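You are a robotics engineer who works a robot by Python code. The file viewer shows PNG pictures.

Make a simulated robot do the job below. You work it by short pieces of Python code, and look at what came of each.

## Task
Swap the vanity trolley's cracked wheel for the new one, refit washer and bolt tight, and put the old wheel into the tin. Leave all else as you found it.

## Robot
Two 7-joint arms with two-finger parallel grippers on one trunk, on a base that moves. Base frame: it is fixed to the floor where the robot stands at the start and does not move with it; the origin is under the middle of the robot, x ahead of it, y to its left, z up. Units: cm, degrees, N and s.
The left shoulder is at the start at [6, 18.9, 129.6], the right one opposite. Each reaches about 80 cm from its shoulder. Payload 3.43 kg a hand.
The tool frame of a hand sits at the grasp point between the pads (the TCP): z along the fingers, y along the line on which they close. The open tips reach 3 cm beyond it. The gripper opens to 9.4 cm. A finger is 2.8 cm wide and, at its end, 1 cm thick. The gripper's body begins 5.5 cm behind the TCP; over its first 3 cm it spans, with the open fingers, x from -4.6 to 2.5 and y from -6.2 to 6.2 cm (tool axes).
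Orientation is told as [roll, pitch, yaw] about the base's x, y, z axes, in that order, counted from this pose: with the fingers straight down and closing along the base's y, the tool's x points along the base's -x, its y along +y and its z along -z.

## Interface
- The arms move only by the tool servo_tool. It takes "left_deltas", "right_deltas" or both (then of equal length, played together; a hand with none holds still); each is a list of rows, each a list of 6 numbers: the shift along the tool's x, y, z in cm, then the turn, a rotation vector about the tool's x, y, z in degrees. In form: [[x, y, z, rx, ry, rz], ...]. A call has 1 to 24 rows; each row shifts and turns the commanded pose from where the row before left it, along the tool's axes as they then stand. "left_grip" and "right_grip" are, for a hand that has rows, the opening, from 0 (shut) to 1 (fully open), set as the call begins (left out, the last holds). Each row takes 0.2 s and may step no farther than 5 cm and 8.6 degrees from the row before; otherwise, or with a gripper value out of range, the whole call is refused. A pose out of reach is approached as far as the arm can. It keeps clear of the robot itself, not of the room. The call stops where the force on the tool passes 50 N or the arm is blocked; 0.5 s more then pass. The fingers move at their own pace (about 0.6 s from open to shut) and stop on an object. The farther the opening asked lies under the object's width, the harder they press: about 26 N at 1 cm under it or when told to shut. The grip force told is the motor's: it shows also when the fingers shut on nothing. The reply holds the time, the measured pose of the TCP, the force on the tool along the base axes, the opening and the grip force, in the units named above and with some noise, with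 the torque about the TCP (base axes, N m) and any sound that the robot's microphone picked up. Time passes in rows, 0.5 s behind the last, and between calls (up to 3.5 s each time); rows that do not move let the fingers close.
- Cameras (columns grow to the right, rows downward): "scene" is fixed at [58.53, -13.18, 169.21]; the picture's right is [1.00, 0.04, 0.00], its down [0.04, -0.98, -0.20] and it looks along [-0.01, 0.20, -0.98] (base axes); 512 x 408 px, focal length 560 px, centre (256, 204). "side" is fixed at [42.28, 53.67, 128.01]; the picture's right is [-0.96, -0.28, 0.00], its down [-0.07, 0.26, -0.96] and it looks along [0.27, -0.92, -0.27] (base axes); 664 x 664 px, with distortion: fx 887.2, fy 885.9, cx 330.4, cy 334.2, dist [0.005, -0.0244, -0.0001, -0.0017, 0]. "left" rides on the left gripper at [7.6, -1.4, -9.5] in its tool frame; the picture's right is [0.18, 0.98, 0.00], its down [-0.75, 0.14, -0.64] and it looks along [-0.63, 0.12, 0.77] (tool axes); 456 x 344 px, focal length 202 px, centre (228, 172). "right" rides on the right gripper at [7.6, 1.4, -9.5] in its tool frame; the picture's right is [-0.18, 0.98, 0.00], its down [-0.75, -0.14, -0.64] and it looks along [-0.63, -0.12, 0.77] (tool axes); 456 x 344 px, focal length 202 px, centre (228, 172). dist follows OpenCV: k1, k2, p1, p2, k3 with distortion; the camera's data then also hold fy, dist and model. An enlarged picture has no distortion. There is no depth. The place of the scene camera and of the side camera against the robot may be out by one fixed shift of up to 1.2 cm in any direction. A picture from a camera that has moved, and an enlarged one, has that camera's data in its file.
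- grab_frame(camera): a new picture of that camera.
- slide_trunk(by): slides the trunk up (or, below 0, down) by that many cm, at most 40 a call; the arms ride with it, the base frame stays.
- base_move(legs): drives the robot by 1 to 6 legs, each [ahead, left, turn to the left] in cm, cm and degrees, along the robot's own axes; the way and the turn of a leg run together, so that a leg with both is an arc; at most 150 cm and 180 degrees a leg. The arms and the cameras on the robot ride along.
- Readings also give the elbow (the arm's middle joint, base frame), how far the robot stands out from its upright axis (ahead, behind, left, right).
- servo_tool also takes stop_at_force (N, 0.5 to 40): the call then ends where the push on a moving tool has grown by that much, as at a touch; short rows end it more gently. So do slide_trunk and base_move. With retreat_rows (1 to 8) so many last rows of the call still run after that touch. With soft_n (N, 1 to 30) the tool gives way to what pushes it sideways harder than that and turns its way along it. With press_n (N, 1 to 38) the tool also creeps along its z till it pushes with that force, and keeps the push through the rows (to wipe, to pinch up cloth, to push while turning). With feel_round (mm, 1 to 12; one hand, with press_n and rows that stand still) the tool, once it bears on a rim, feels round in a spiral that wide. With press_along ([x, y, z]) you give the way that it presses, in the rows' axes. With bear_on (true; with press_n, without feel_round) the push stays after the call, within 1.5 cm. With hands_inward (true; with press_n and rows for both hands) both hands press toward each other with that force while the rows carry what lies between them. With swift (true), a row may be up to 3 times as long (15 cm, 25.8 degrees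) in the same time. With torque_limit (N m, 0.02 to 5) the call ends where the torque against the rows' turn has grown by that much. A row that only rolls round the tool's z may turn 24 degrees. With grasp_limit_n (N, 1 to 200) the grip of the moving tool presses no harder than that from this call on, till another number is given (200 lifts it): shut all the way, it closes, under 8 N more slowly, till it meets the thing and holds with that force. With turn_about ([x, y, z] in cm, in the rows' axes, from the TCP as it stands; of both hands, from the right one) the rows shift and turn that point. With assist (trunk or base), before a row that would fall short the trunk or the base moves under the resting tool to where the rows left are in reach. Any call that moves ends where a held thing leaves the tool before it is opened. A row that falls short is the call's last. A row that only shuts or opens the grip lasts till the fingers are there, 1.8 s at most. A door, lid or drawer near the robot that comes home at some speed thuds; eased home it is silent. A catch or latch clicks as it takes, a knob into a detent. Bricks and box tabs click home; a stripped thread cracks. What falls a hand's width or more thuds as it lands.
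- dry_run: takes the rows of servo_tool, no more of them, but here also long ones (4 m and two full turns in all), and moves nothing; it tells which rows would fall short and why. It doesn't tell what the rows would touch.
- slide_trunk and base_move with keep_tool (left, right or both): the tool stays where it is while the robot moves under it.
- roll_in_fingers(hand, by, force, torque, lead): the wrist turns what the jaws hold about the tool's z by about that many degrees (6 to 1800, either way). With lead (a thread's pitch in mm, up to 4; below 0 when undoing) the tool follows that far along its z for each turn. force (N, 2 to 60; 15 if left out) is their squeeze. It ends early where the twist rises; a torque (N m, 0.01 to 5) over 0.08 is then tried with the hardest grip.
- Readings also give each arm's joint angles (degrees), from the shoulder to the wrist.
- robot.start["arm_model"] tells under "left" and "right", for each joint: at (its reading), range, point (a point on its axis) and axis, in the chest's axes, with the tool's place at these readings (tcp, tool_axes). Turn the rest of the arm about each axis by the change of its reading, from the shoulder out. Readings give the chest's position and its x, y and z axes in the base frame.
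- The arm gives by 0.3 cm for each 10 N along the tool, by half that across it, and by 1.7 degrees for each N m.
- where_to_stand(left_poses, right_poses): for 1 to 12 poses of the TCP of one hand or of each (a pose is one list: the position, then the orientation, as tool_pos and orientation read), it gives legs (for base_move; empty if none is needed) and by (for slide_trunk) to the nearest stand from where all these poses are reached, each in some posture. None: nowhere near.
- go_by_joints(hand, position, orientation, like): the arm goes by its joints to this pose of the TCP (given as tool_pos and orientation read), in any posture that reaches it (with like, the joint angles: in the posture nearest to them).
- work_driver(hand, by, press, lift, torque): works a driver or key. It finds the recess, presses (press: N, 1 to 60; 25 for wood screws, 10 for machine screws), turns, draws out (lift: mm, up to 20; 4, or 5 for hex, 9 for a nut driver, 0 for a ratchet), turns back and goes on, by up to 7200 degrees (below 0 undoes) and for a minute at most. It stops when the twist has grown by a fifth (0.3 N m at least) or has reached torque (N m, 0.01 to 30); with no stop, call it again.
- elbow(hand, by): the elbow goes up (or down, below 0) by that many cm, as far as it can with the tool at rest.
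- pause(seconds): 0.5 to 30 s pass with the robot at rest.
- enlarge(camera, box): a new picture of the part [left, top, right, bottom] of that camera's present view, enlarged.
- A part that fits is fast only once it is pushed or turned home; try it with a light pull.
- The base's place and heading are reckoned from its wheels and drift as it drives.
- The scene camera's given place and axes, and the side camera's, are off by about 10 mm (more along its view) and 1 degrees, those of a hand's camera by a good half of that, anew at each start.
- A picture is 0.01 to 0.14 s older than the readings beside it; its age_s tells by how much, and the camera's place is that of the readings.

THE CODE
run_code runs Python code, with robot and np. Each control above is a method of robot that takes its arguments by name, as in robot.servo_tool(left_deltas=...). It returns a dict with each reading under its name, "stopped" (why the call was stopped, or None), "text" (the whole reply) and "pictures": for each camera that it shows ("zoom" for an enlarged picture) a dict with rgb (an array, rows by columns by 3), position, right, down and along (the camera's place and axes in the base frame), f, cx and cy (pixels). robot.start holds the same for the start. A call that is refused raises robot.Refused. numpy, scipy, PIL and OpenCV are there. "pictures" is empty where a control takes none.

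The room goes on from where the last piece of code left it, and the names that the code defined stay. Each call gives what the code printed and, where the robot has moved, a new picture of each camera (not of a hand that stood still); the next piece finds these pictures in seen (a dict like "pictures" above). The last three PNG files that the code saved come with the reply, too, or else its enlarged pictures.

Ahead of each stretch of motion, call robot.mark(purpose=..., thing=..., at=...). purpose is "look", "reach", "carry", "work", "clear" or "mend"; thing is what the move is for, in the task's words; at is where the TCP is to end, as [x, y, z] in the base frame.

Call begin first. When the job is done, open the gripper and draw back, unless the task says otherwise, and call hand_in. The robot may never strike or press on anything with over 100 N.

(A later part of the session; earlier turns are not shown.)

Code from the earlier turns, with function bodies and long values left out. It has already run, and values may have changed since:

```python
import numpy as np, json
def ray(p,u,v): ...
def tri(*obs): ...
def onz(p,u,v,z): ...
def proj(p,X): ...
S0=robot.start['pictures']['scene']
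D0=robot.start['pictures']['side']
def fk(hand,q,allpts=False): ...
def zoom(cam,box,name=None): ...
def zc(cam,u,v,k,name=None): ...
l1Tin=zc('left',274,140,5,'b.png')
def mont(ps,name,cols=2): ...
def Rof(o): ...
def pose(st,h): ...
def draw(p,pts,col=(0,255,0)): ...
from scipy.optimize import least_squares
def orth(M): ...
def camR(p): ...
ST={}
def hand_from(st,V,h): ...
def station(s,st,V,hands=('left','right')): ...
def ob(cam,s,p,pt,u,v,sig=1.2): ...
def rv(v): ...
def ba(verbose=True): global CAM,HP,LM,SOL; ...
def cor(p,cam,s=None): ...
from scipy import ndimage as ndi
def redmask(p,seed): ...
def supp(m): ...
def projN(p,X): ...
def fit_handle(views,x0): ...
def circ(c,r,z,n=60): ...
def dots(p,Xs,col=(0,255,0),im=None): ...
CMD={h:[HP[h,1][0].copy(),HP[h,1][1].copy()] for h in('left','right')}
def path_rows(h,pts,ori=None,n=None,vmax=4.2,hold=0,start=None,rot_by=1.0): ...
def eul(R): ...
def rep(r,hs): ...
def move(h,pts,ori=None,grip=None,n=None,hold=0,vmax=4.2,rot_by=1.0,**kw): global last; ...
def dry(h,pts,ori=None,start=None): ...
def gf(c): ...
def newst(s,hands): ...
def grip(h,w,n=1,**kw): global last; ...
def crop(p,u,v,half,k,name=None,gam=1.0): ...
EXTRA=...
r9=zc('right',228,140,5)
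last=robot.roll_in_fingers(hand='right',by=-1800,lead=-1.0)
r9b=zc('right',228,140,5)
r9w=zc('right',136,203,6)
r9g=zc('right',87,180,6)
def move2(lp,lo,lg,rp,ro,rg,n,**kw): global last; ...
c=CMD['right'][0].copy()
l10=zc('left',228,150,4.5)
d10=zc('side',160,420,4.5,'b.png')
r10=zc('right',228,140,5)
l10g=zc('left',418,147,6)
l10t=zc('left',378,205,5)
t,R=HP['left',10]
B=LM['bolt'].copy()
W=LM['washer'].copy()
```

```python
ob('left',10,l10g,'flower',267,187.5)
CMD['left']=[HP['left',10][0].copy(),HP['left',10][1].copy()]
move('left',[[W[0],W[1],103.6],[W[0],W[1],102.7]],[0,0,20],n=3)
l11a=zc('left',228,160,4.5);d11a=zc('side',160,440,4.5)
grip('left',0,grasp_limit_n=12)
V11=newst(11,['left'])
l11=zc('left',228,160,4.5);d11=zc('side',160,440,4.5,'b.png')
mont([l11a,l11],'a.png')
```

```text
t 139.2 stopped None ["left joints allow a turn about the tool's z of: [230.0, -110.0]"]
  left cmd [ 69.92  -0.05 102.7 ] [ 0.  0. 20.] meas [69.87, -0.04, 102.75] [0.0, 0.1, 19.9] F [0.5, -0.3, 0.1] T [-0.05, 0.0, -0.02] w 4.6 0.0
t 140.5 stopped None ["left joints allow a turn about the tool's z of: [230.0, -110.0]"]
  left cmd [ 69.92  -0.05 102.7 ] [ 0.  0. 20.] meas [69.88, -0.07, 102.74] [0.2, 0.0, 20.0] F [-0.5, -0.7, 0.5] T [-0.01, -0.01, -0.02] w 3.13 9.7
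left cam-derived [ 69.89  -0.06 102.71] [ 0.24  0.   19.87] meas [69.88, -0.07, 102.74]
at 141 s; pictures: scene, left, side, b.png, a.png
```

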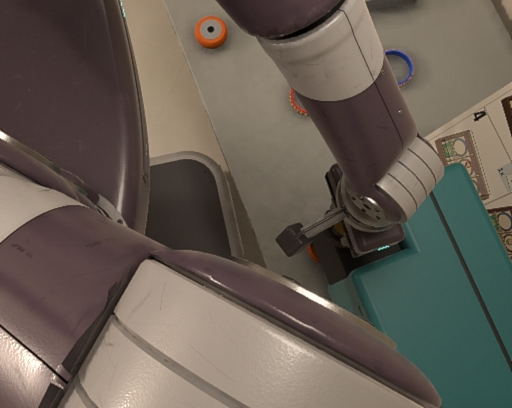

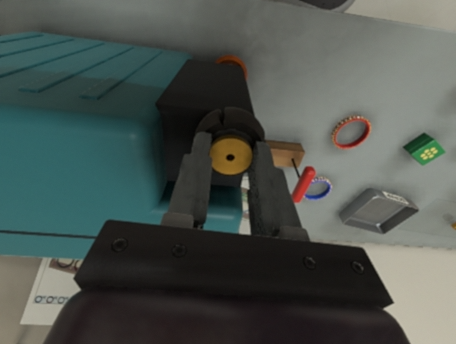

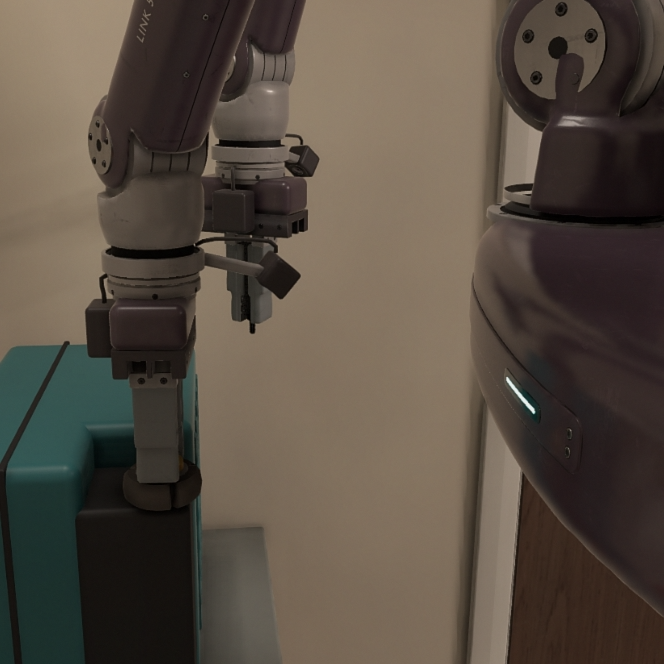

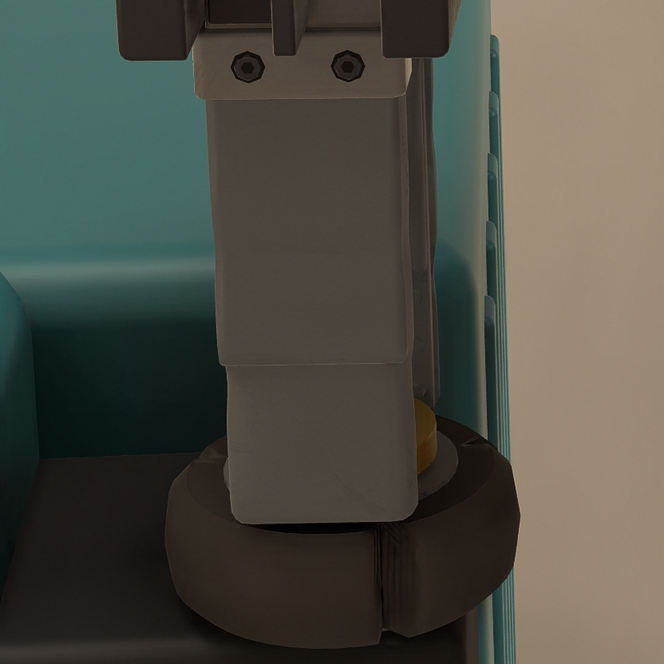

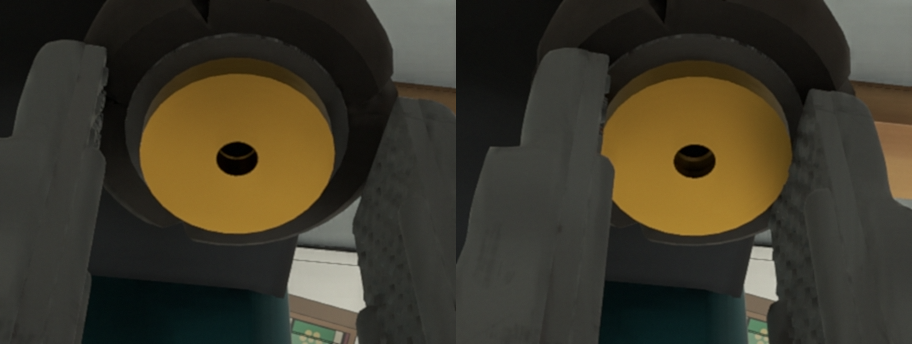

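```python
WP=np.array([65,13.]);c=CMD['left'][0].copy()
pts=[[c[0],c[1],108.5],[*WP,110],[*WP,99],[*WP,79.8]]
dry('left',pts)
robot.mark(purpose='carry',thing='washer',at=[65,13,79.1])
move('left',pts)
l12a=zc('left',228,160,4.5)
move('left',[[*WP,78.9]],n=5,stop_at_force=2.5)
V12=newst(12,['left'])
l12=zc('left',228,160,4.5);s12=zc('scene',*proj(cor(S0,'scene'),[*WP,77]),6)
mont([l12a,l12,s12],'a.png')
```

```text
every row is in reach
t 143.5 stopped None ["left joints allow a turn about the tool's z of: [220.0, -120.0]"]
  left cmd [65.  13.  79.8] [ 0.  0. 20.] meas [64.88, 13.1, 79.77] [0.2, 0.0, 20.0] F [-0.9, 0.7, -0.5] T [0.04, 0.01, -0.02] w 3.13 10.1
t 145.2 stopped stopped in row 5 (left hand): the force on the tool changed by as much as was asked; the commanded pose now lies on the row's line, as far along as the tool got ["left joints allow a turn about the tool's z of: [220.0, -120.0]", "stopped in row 5 (left hand): the force on the tool changed by as much as was asked; the commanded pose now lies on the row's line, as far along as the tool got"]
  left cmd [65.  13.  78.9] [ 0.  0. 20.] meas [64.81, 13.09, 79.02] [0.2, 0.0, 20.0] F [0.4, -0.2, -0.3] T [0.0, 0.02, -0.03] w 3.13 10.4
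left cam-derived [64.74 13.22 78.95] [ 0.18 -0.03 19.95] meas [64.81, 13.09, 79.02]
at 145 s; pictures: scene, left, side, a.png
```

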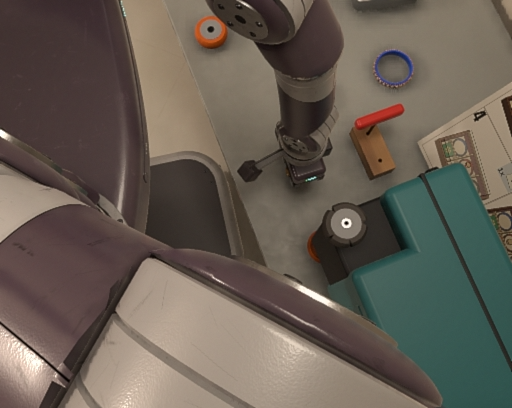

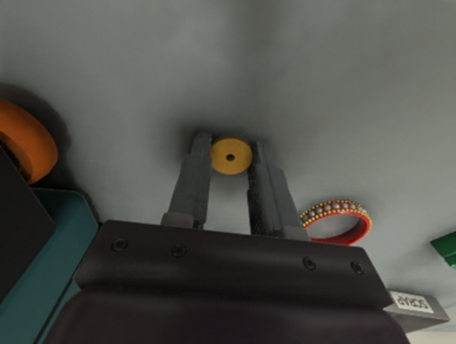

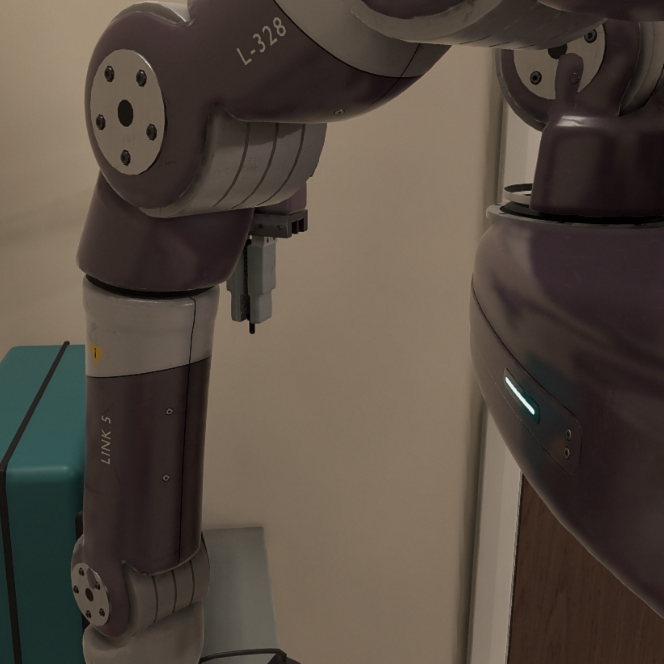

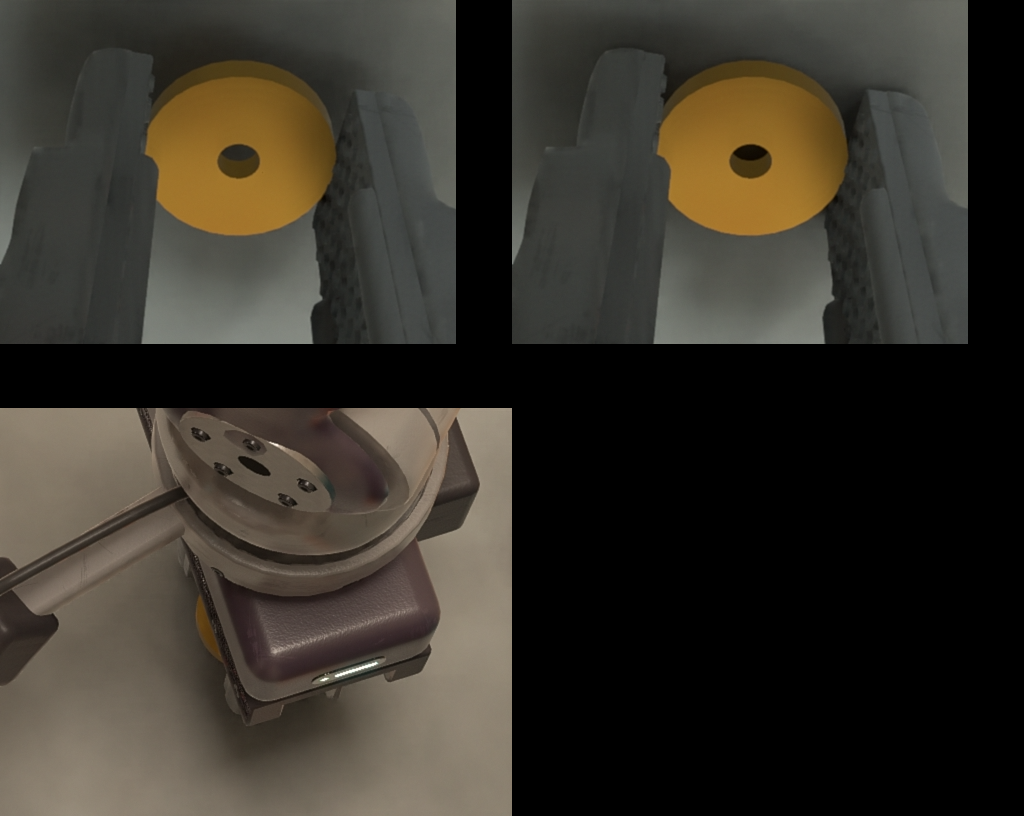

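```python
s12b=zc('scene',347,222,6,'b.png')
CMD['left']=[ST['left',12][0].copy(),ST['left',12][1].copy()];c=CMD['left'][0].copy();WPOSE=c.copy()
robot.mark(purpose='clear',thing='washer',at=[float(v) for v in c])
grip('left',4.4)
l12b=zc('left',228,160,4.5)
robot.mark(purpose='reach',thing='cracked wheel',at=[float(B[0]),float(B[1]),100.8])
move('left',[[c[0],c[1],99],[c[0],c[1],110],[c[0]+1,c[1]-3,109],[B[0],B[1],108],[B[0],B[1],106.5],[B[0],B[1],100.85]],[0,0,20],grip=7.2)
V13=newst(13,['left'])
l13=zc('left',228,165,2.6);d13=zc('side',160,455,4,'c.png')
mont([l12b,l13],'a.png')
```

```text
t 145.8 stopped None ["left joints allow a turn about the tool's z of: [220.0, -120.0]"]
  left cmd [64.77 13.15 78.98] [ 0.2 -0.  20. ] meas [64.8, 13.13, 79.04] [0.2, 0.1, 20.0] F [0.1, 0.1, 0.3] T [0.02, -0.03, 0.03] w 4.42 0.0
t 148.9 stopped None ["left joints allow a turn about the tool's z of: [230.0, -110.0]"]
  left cmd [ 69.92  -0.05 100.85] [ 0.  0. 20.] meas [70.02, 0.14, 100.84] [0.2, -0.1, 20.0] F [-0.1, -0.1, 0.6] T [-0.03, -0.04, -0.02] w 7.23 0.0
left cam-derived [ 69.85  -0.12 100.88] [ 0.15 -0.07 19.95] meas [70.02, 0.14, 100.84]
at 149 s; pictures: scene, left, side, b.png, c.png, a.png
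```

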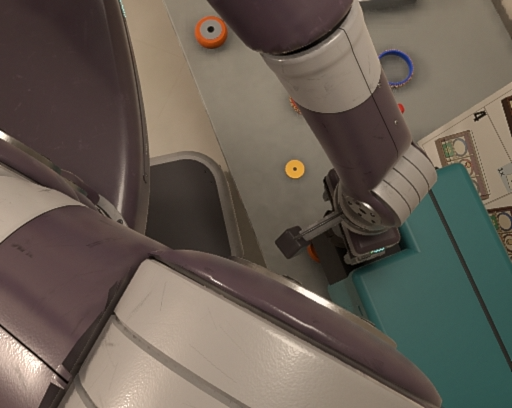

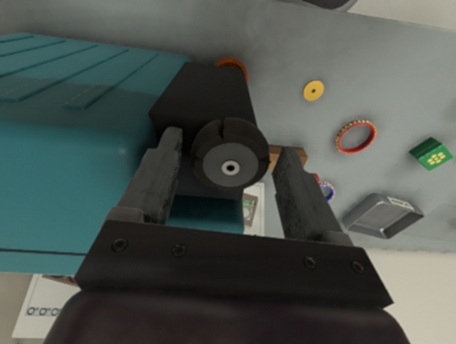

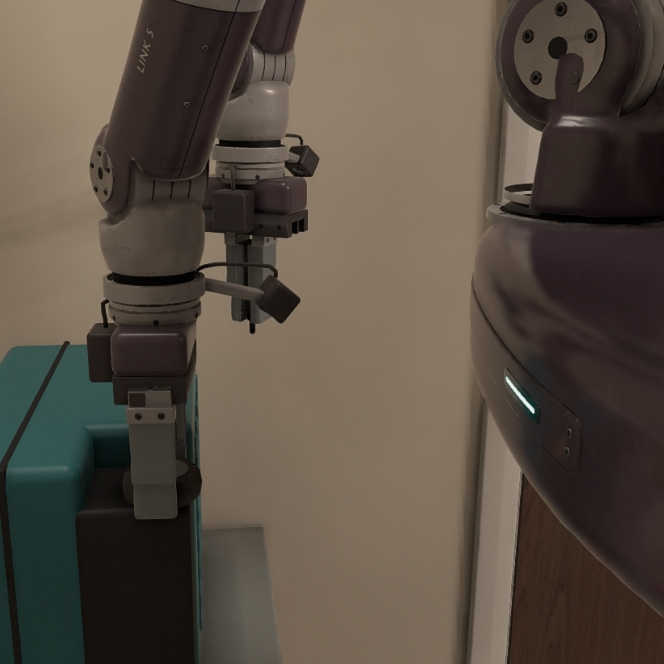

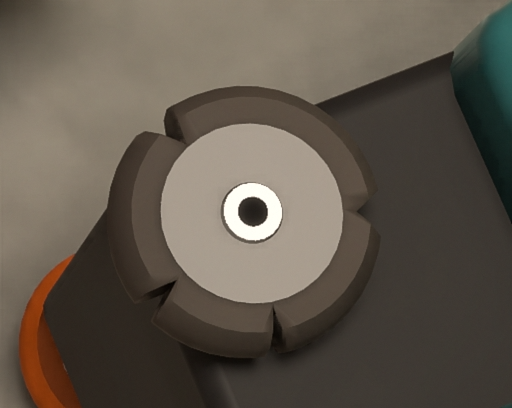

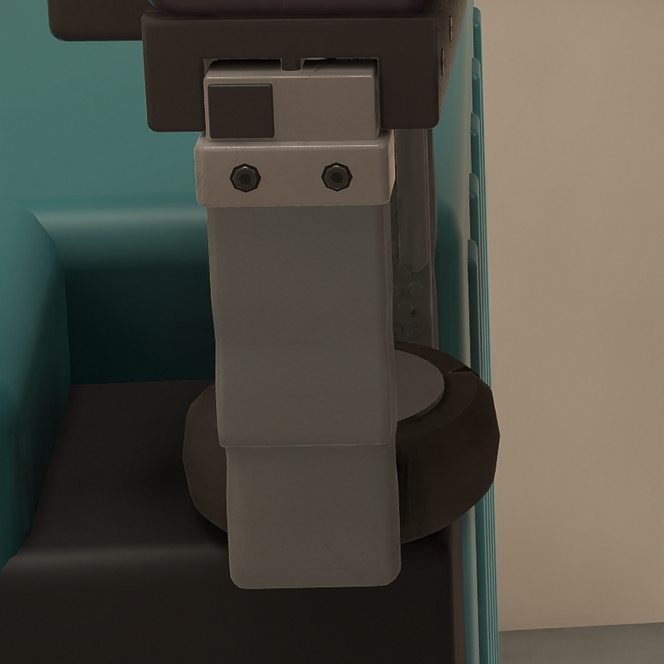

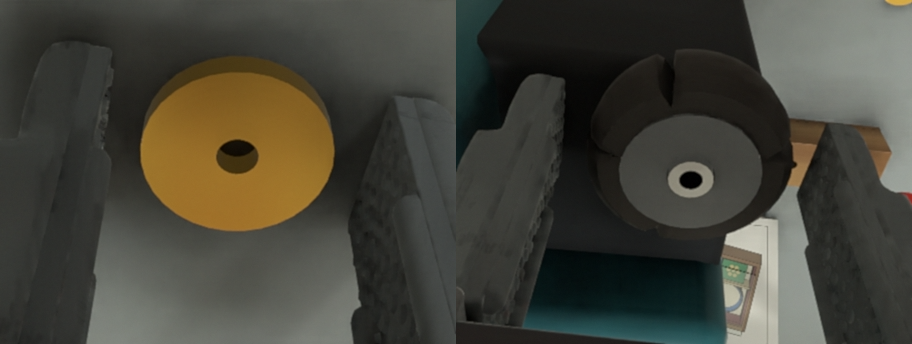

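```python
l13b=zc('left',230,167,6);l13w=zc('left',314,91,6);s13w=zc('scene',295,169,6)
def blob(p,uv,rad,dark=True):
    im=p['rgb'].astype(float).sum(2);v,u=np.mgrid[:im.shape[0],:im.shape[1]];m=(u-uv[0])**2+(v-uv[1])**2<rad**2
    th=(np.percentile(im[m],5)+np.percentile(im[m],90))/2;k=ndi.binary_fill_holes(m&(im<th));l,n=ndi.label(k);k=l==l[int(uv[1]),int(uv[0])]
    return u[k].mean()+.5,v[k].mean()+.5
def re_uv(p,q,u,v): return (u-p['cx'])/p['f']*q['f']+q['cx'],(v-p['cy'])/p['f']*q['f']+q['cy']
a=blob(l13b,re_uv(l13,l13b,235,180),36);b=blob(s12b,(252,211),24);print(a,b)
ob('left',13,l13b,'axle',*a);ob('scene',12,s12b,'axle',*b,.7)
ob('side',13,d13,('scr','left',13,-1,1),245,178);ob('side',13,d13,('scr','left',13,1,1),337,177)
ob('left',12,l12b,'wtab',237.5,156.5);ob('scene',13,s13w,'wtab',*blob(s13w,re_uv(S0,s13w,295,169.5),20))
ob('left',11,l11,'washer',238.5,161,2);ob('side',11,d11,('scr','left',11,-1,1),247,67);ob('side',11,d11,('scr','left',11,1,1),347.5,66)
EXTRA+=[('axle','bolt',0,0,.01),('axle','bolt',1,0,.01),('washer','axle',2,.5,.03)]
ba(False);t,R=HP['left',13];AX=LM['axle'].copy()
print(t,eul(R),AX,'axle in tool',R.T@(AX-t),LM['wtab'],LM['washer'],LM['bolt'])
lt=cor(l1Tin,'left',1);rim=np.array([onz(lt,*uv,79) for uv in[(128,70),(398,137),(295,308),(65,256)]]);print(rim,rim.mean(0))
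CMD['left']=[t.copy(),R.copy()]
TP=np.array([78.2,50.8])
ptsT=[[t[0],t[1],106],[t[0],t[1],108],[t[0],t[1]+.01,109],[*TP,104],[*TP,92],[*TP,80.3]]
dry('left',ptsT,[0,0,11])
mont([l13b,l13w,s13w],'a.png')
```

```text
(np.float64(231.82238307349667), np.float64(178.7783964365256)) (np.float64(252.98879551820727), np.float64(211.63725490196077))
rms 0.54
  big ('right', 6, 'cD') [ 0.2 -3.1]
[ 69.922  -0.037 100.875] [ 0.184 -0.082 19.975] [69.911 -0.041 99.69 ] axle in tool [ 0.014 -0.004  1.185] [64.911 13.215 76.203] [ 69.914  -0.044 100.181] [ 69.91   -0.043 100.803]
[[74.95 42.98 79.  ]
 [72.06 57.64 79.  ]
 [83.77 59.64 79.  ]
 [86.38 45.48 79.  ]] [79.29  51.435 79.   ]
every row is in reach
at 149 s; pictures: scene, side, a.png
```

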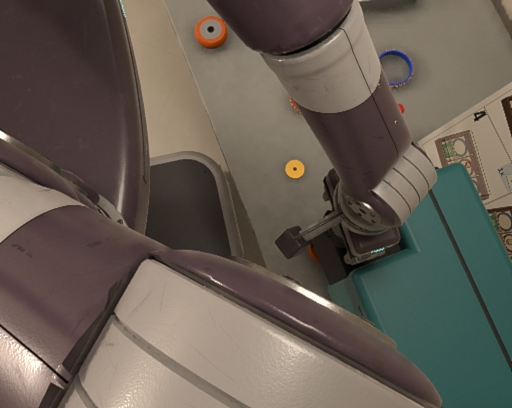

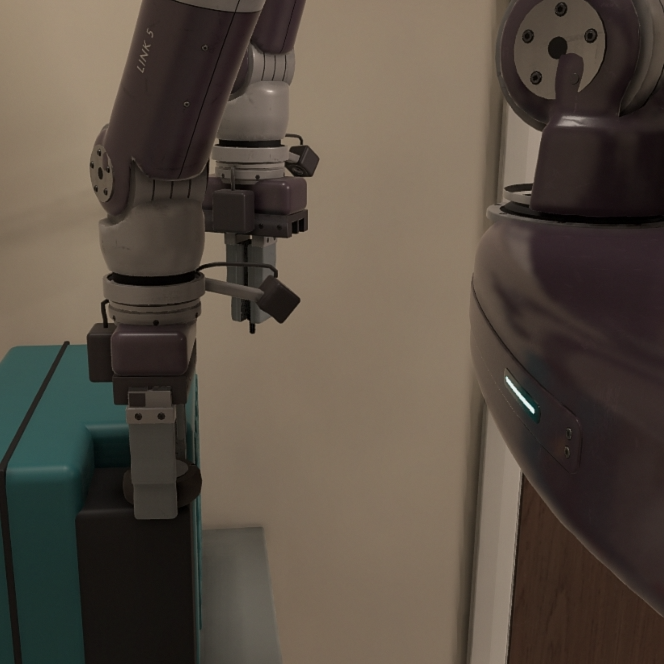

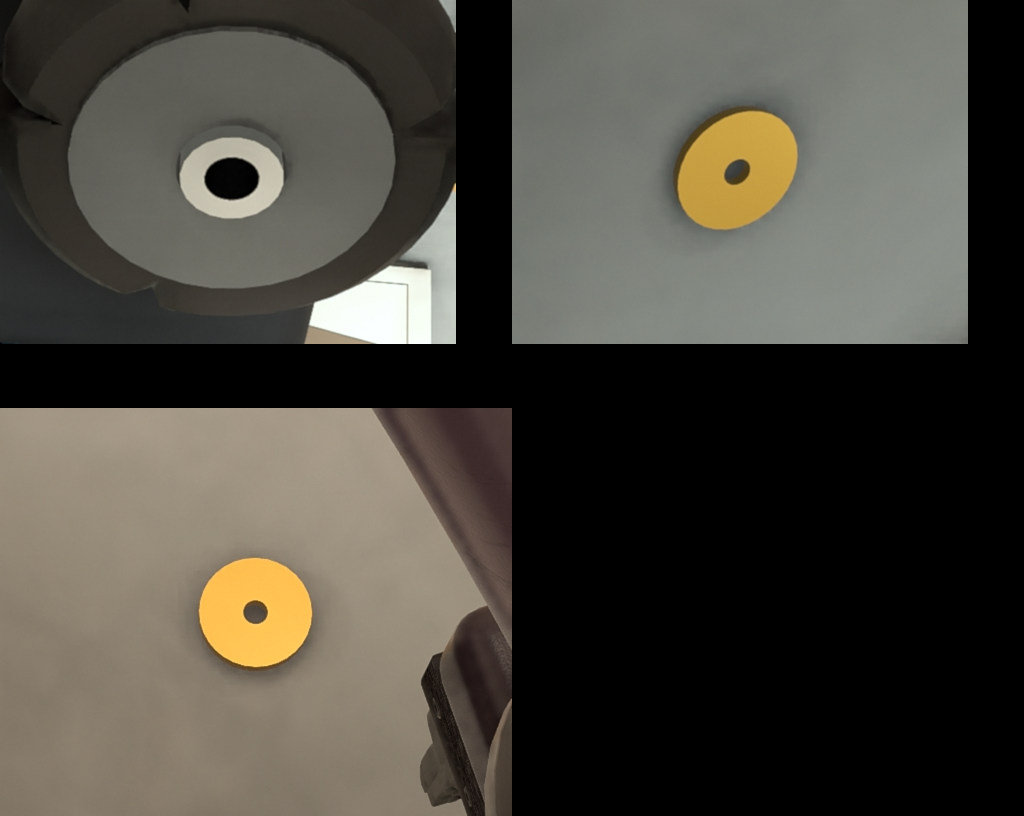

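```python
ob('left',13,l13w,'wtab',225,171.7)
grip('left',0,grasp_limit_n=18)
l14=zc('left',230,167,6)
c=CMD['left'][0].copy()
robot.mark(purpose='carry',thing='old wheel',at=[float(TP[0]),float(TP[1]),79.5])
r=move('left',[c+[0,0,3.0]],n=4,stop_at_force=10)
if r['stopped'] is None:
    d14=zc('side',162,478,6,'b.png')
    move('left',[[c[0],c[1]+1,107],[*TP,106],[*TP,92],[*TP,80.4]],[0,0,11])
    V14=newst(14,['left'])
    dAx=zc('side',162,478,6,'c.png');sAx=zc('scene',347,222,6,'a.png')
```

```text
t 150.4 stopped None ["left joints allow a turn about the tool's z of: [230.0, -110.0]"]
  left cmd [ 69.92  -0.04 100.88] [ 0.2 -0.1 20. ] meas [69.92, 0.15, 100.84] [0.0, 0.2, 20.0] F [-0.5, -0.6, 0.4] T [-0.03, 0.04, -0.02] w 5.7 15.3
t 152.1 stopped None ["left joints allow a turn about the tool's z of: [230.0, -110.0]"]
  left cmd [ 69.92  -0.04 103.88] [ 0.2 -0.1 20. ] meas [69.96, -0.13, 103.8] [0.0, 0.2, 20.0] F [-0.5, -1.1, -0.2] T [-0.01, 0.01, -0.03] w 5.7 15.5
t 157.3 stopped None ["left joints allow a turn about the tool's z of: [150.0, -180.0]"]
  left cmd [78.2 50.8 80.4] [ 0.  0. 11.] meas [78.35, 50.76, 80.33] [-0.3, -0.1, 10.7] F [0.0, 0.2, -0.2] T [-0.02, 0.03, 0.01] w 5.7 15.3
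left cam-derived [78.37 50.76 80.23] [-0.37 -0.26 10.69] meas [78.35, 50.76, 80.33]
at 157 s; pictures: scene, left, side, b.png, c.png, a.png
```

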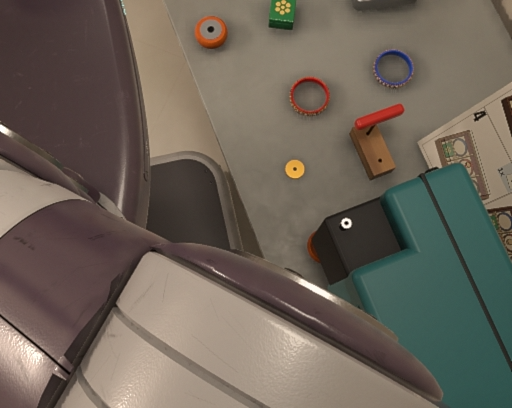

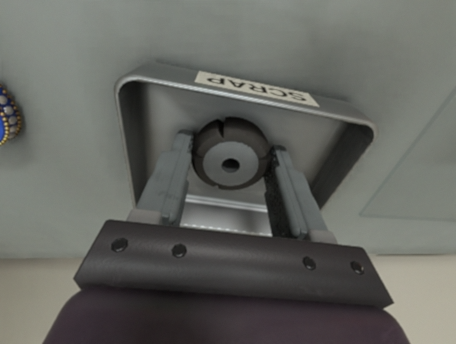

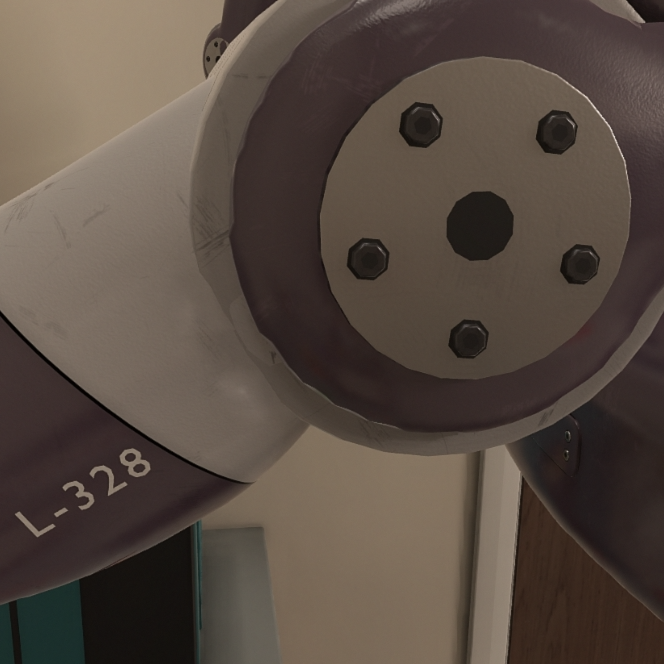

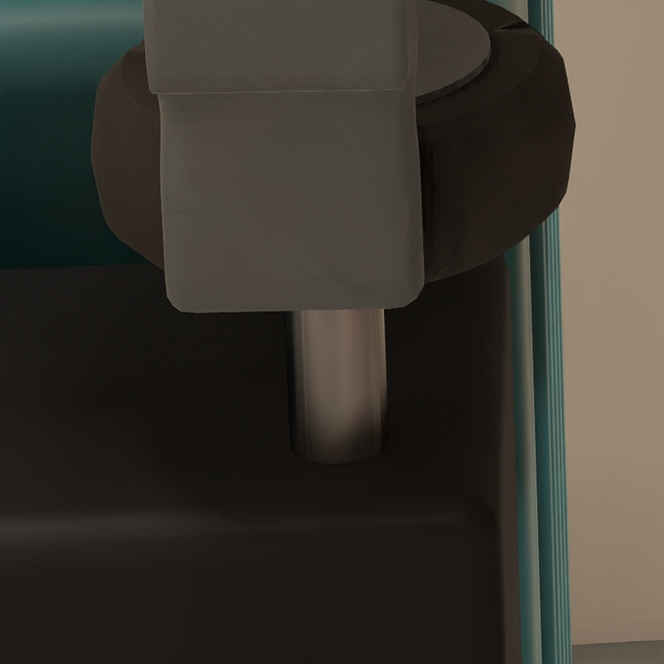

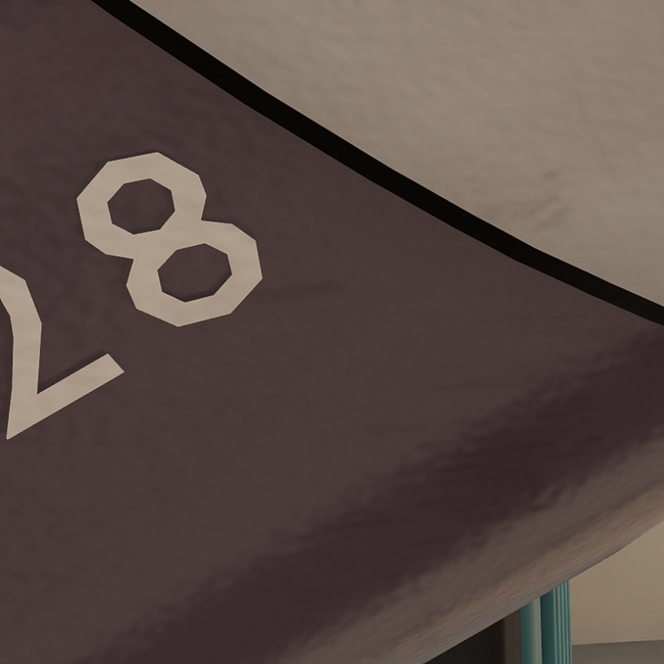

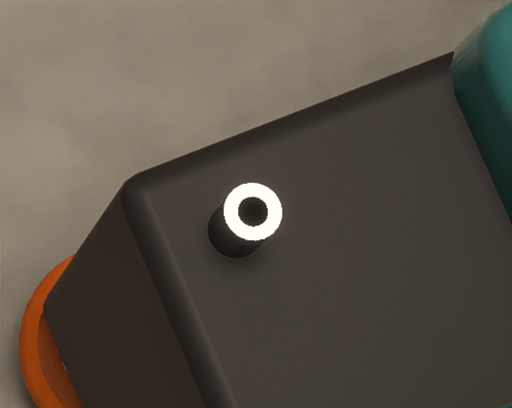

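```python
CMD['left']=[ST['left',14][0].copy(),ST['left',14][1].copy()];c=CMD['left'][0].copy()
r=move('left',[[c[0],c[1],79.3]],n=4,stop_at_force=2.5)
V15=newst(15,['left']);CMD['left']=[ST['left',15][0].copy(),ST['left',15][1].copy()];c=CMD['left'][0].copy()
if r['stopped']:
    robot.mark(purpose='clear',thing='old wheel',at=[float(v) for v in c])
    grip('left',7.3)
EXTRA.append(('wtab','bA',2,.5,.03))
ba(False);NW=LM['wheel'].copy();print(NW,LM['wtab'],LM['bA'],LM['axle'])
for y in(11,-10,-30): dry('left',[[c[0],c[1],88],[c[0],c[1],91],[NW[0],NW[1],91],[NW[0],NW[1],88],[NW[0],NW[1],82]],[0,0,y])
print(last['chest position'],last['right_tool_pos'],last['right_gripper_width'])
```

```text
t 158.5 stopped stopped in row 3 (left hand): the force on the tool changed by as much as was asked; the commanded pose now lies on the row's line, as far along as the tool got ["left joints allow a turn about the tool's z of: [150.0, -180.0]", "stopped in row 3 (left hand): the force on the tool changed by as much as was asked; the commanded pose now lies on the row's line, as far along as the tool got"]
  left cmd [78.36 50.76 79.3 ] [-0.3 -0.2 10.7] meas [78.32, 50.75, 79.85] [-0.4, -0.1, 10.9] F [-0.5, 0.6, 0.7] T [0.02, 0.0, 0.0] w 5.7 15.3
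left cam-derived [78.24 50.72 79.88] [-0.34 -0.1  10.7 ] meas [78.32, 50.75, 79.85]
t 159.1 stopped None ["left joints allow a turn about the tool's z of: [150.0, -180.0]"]
  left cmd [78.28 50.74 79.87] [-0.4 -0.1 10.8] meas [78.3, 50.73, 79.91] [-0.4, 0.0, 10.9] F [-0.1, 0.3, 0.0] T [-0.02, 0.01, -0.01] w 7.31 0.1
rms 0.54
  big ('right', 6, 'cD') [ 0.1 -3.1]
[49.352 37.481 78.028] [64.851 13.121 76.463] [77.696 11.734 75.97 ] [69.904 -0.047 99.691]
every row is in reach
every row is in reach
every row is in reach
[30.87, 9.49, 129.44] [71.01, -21.8, 108.55] 0.87
at 159 s; pictures: scene, left, side
```

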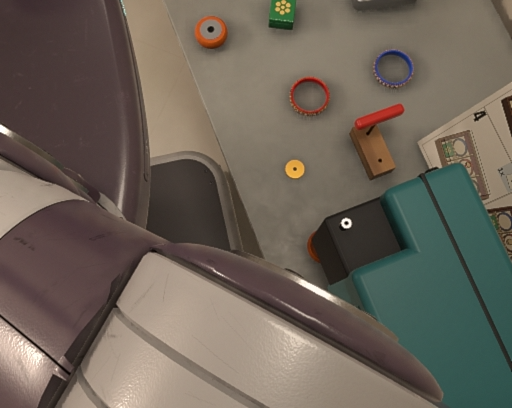

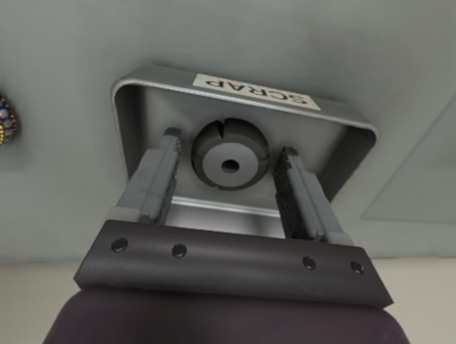

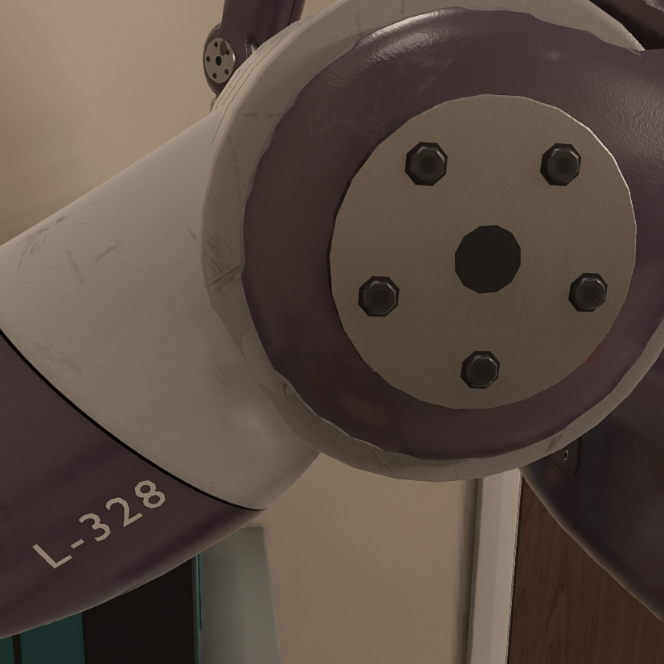

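```python
robot.mark(purpose='reach',thing='new wheel',at=[float(NW[0]),float(NW[1]),79.5])
move('left',[[c[0],c[1],88],[c[0],c[1],91],[NW[0],NW[1],91],[NW[0],NW[1],88],[NW[0],NW[1],81.8]],[0,0,11])
V16=newst(16,['left'])
l16=zc('left',230,148,5);mont([l16,l14],'a.png')
```

```text
t 162.3 stopped None ["left joints allow a turn about the tool's z of: [150.0, -180.0]"]
  left cmd [49.35 37.48 81.8 ] [ 0.  0. 11.] meas [49.22, 37.39, 81.75] [-0.1, 0.0, 11.2] F [0.2, -0.8, -0.4] T [-0.03, 0.01, -0.01] w 7.31 0.1
left cam-derived [49.24 37.38 81.74] [-0.05 -0.11 11.33] meas [49.22, 37.39, 81.75]
at 162 s; pictures: scene, left, side, a.png
```

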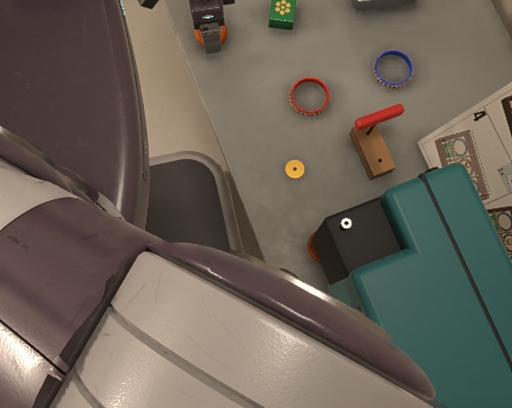

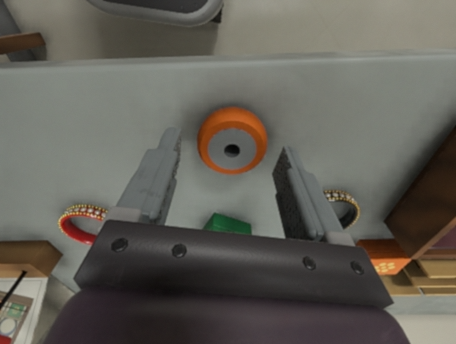

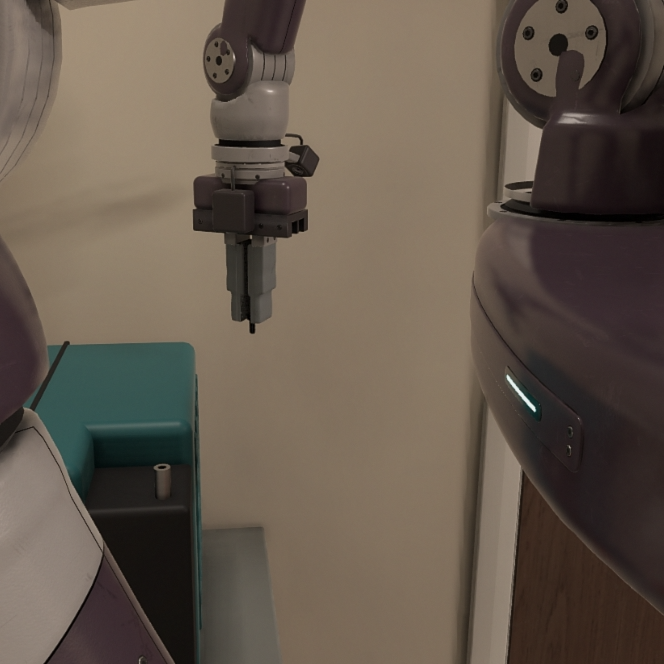

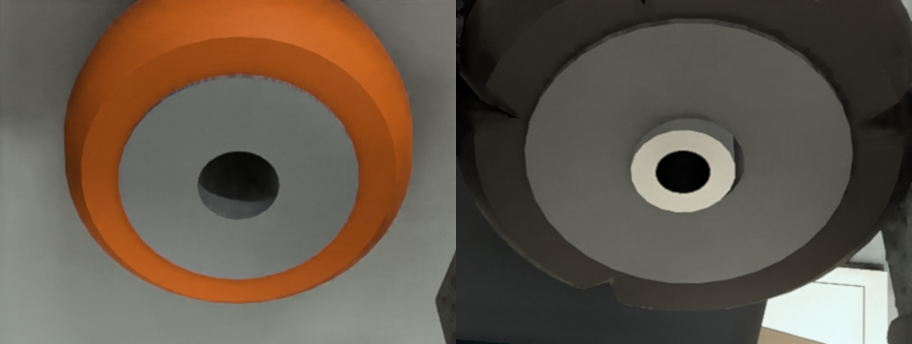

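```python
dAx=zc('side',162,478,6,'b.png')
ob('left',16,l16,'wheel',238.5,186.5)
ba(False);NW=LM['wheel'].copy();t,R=HP['left',16];print(NW,t,'in tool',R.T@(NW-t))
im=dots(cor(l16,'left',16),[circ(NW,1.9,NW[2],100),circ(NW,.65,NW[2],40)])
CMD['left']=[t.copy(),R.copy()]
assert np.linalg.norm((NW-t)[:2])<.5
zt=NW[2]+1.35
move('left',[[NW[0],NW[1],zt+1.3],[NW[0],NW[1],zt]],[0,0,11.2],n=3)
l17a=zc('left',230,167,6)
grip('left',0,grasp_limit_n=20)
V17=newst(17,['left'])
l17=zc('left',230,167,6);mont([im,l17a,l17,l13b],'a.png')
```

```text
rms 0.54
  big ('right', 6, 'cD') [ 0.1 -3.1]
[49.38  37.541 78.043] [49.208 37.337 81.72 ] in tool [-0.205  0.171  3.677]
t 163.7 stopped None ["left joints allow a turn about the tool's z of: [150.0, -180.0]"]
  left cmd [49.38 37.54 79.39] [ 0.   0.  11.2] meas [49.56, 37.53, 79.55] [-0.1, 0.0, 11.2] F [0.3, -0.1, 0.5] T [-0.01, -0.01, -0.01] w 7.31 0.1
t 165.0 stopped None ["left joints allow a turn about the tool's z of: [150.0, -180.0]"]
  left cmd [49.38 37.54 79.39] [ 0.   0.  11.2] meas [49.61, 37.51, 79.53] [0.2, 0.0, 11.2] F [0.8, -1.3, 2.1] T [0.04, -0.03, -0.03] w 5.59 18.2
left cam-derived [49.58 37.6  79.44] [ 0.24  0.02 11.2 ] meas [49.61, 37.51, 79.53]
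at 165 s; pictures: scene, left, side, b.png, a.png
```

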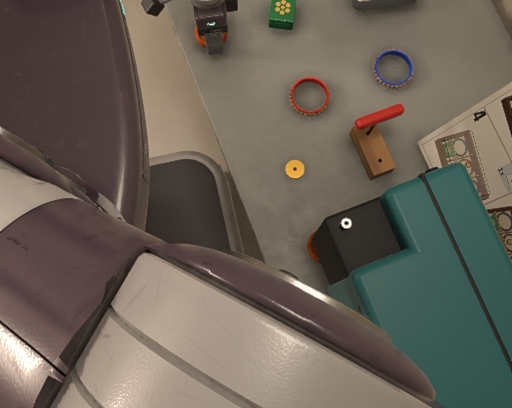

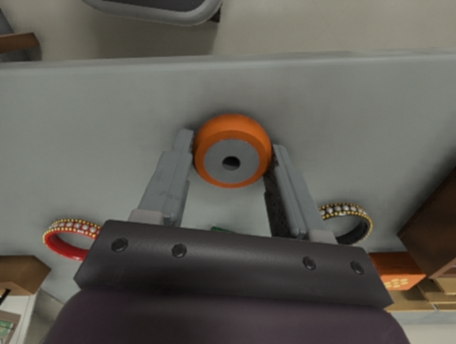

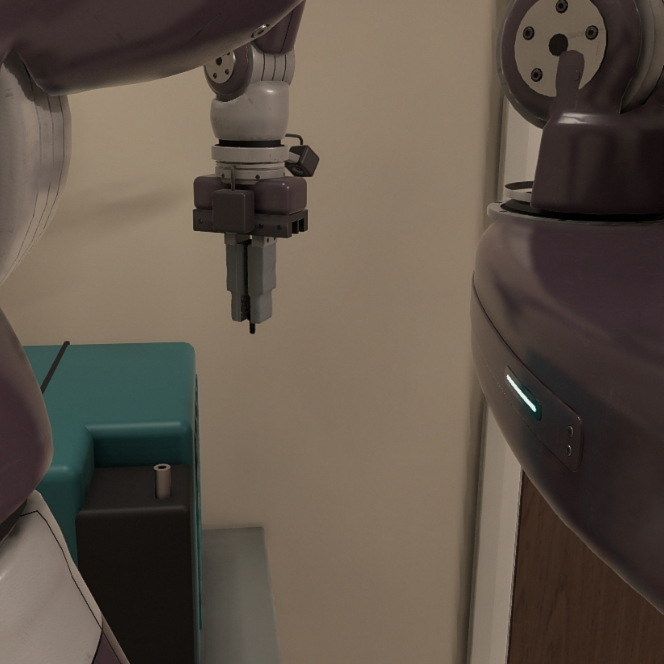

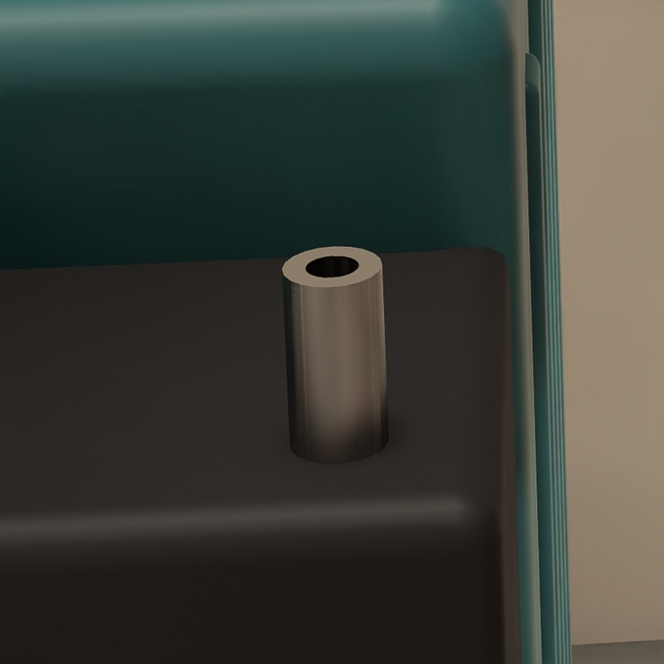

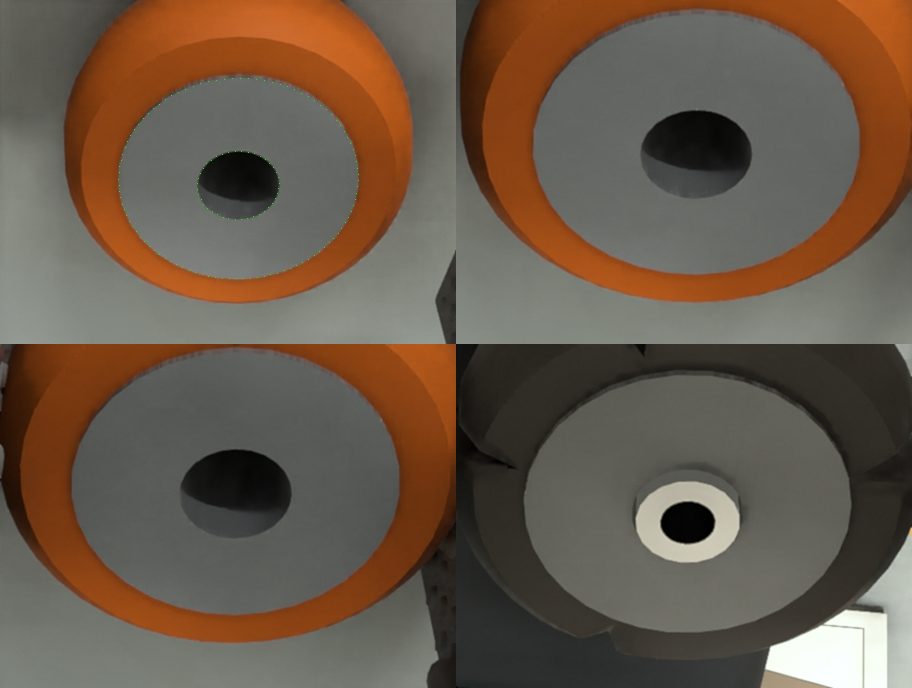

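```python
def toolcam(p,h):
    o,Q=CAM[h];q=dict(p);q.update(position=o,right=Q[:,0],down=Q[:,1],along=Q[:,2]);return q
def edge(m,seed):
    l,_=ndi.label(m);k=ndi.binary_fill_holes(l==l[seed[1],seed[0]])
    v,u=np.nonzero(k[:,1:]!=k[:,:-1]);a=np.c_[u+1.,v+.5];v,u=np.nonzero(k[1:]!=k[:-1]);return np.vstack([a,np.c_[u+.5,v+1.]])
def fitcirc(p,E,r,x0,zfix=None):
    D=p['along']+np.outer((E[:,0]-p['cx'])/p['f'],p['right'])+np.outer((E[:,1]-p['cy'])/p['f'],p['down'])
    def res(x):
        z=x[2] if zfix is None else zfix
        X=p['position']+D*((z-p['position'][2])/D[:,2])[:,None]
        return np.linalg.norm(X[:,:2]-x[:2],axis=1)-(r if zfix is None else x[2])
    s=least_squares(res,x0 if zfix is None else [x0[0],x0[1],r],loss='soft_l1',f_scale=.01);return s.x,np.median(abs(s.fun))
def hub(p):
    im=p['rgb'].astype(float);return edge(ndi.binary_opening(im[...,0]<1.5*im[...,2]+8,iterations=2),(130,150))
WT,e=fitcirc(toolcam(l17,'left'),hub(l17),1.9,[0,0,1.4]);print(WT,e,fitcirc(toolcam(l16,'left'),hub(l16) ,1.9,[0,0,3.7]))
ob('side',16,dAx,'axle',332,266.7,.7);ba(False);AX=LM['axle'].copy()
CMD['left']=[ST['left',17][0].copy(),ST['left',17][1].copy()];c=CMD['left'][0].copy()
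Rw=Rof([0,0,20]);tg=AX+[0,0,1.0]-Rw@(WT+[0,0,2.2]);print(tg)
pts=[[c[0]+1,c[1]-.5,92],[60,25,110],[tg[0],tg[1]+2,110],tg]
dry('left',pts,Rw)
robot.mark(purpose='carry',thing='new wheel',at=[float(tg[0]),float(tg[1]),100.85])
move('left',pts,Rw)
V18=newst(18,['left'])
l18=zc('left',230,167,6);pl=cor(V18['left'],'left',18)
l18w=zc('left',*proj(pl,LM['wtab']),6);l18g=zc('left',*proj(pl,LM['flower']),6)
d18=zc('side',160,420,4.5,'b.png');d18b=zc('side',162,460,6,'c.png');s18=zc('scene',347,222,6)
mont([l18,l18w,l18g,s18],'a.png')
```

```text
[ 0.308 -0.021  1.363] 0.009272104190670039 (array([-0.114,  0.154,  3.574]), np.float64(0.00818544857853476))
rms 0.54
  big ('right', 6, 'cD') [ 0.1 -3.1]
[ 70.186   0.081 104.25 ]
every row is in reach
t 169.7 stopped None ["left joints allow a turn about the tool's z of: [230.0, -110.0]"]
  left cmd [ 70.19   0.08 104.25] [ 0.  0. 20.] meas [70.12, -0.04, 104.49] [0.0, 0.0, 20.0] F [0.6, -0.2, 0.7] T [0.0, 0.03, -0.01] w 5.6 18.1
left cam-derived [ 69.96  -0.12 104.44] [-0.04 -0.09 19.78] meas [70.12, -0.04, 104.49]
at 170 s; pictures: scene, left, side, b.png, c.png, a.png
```

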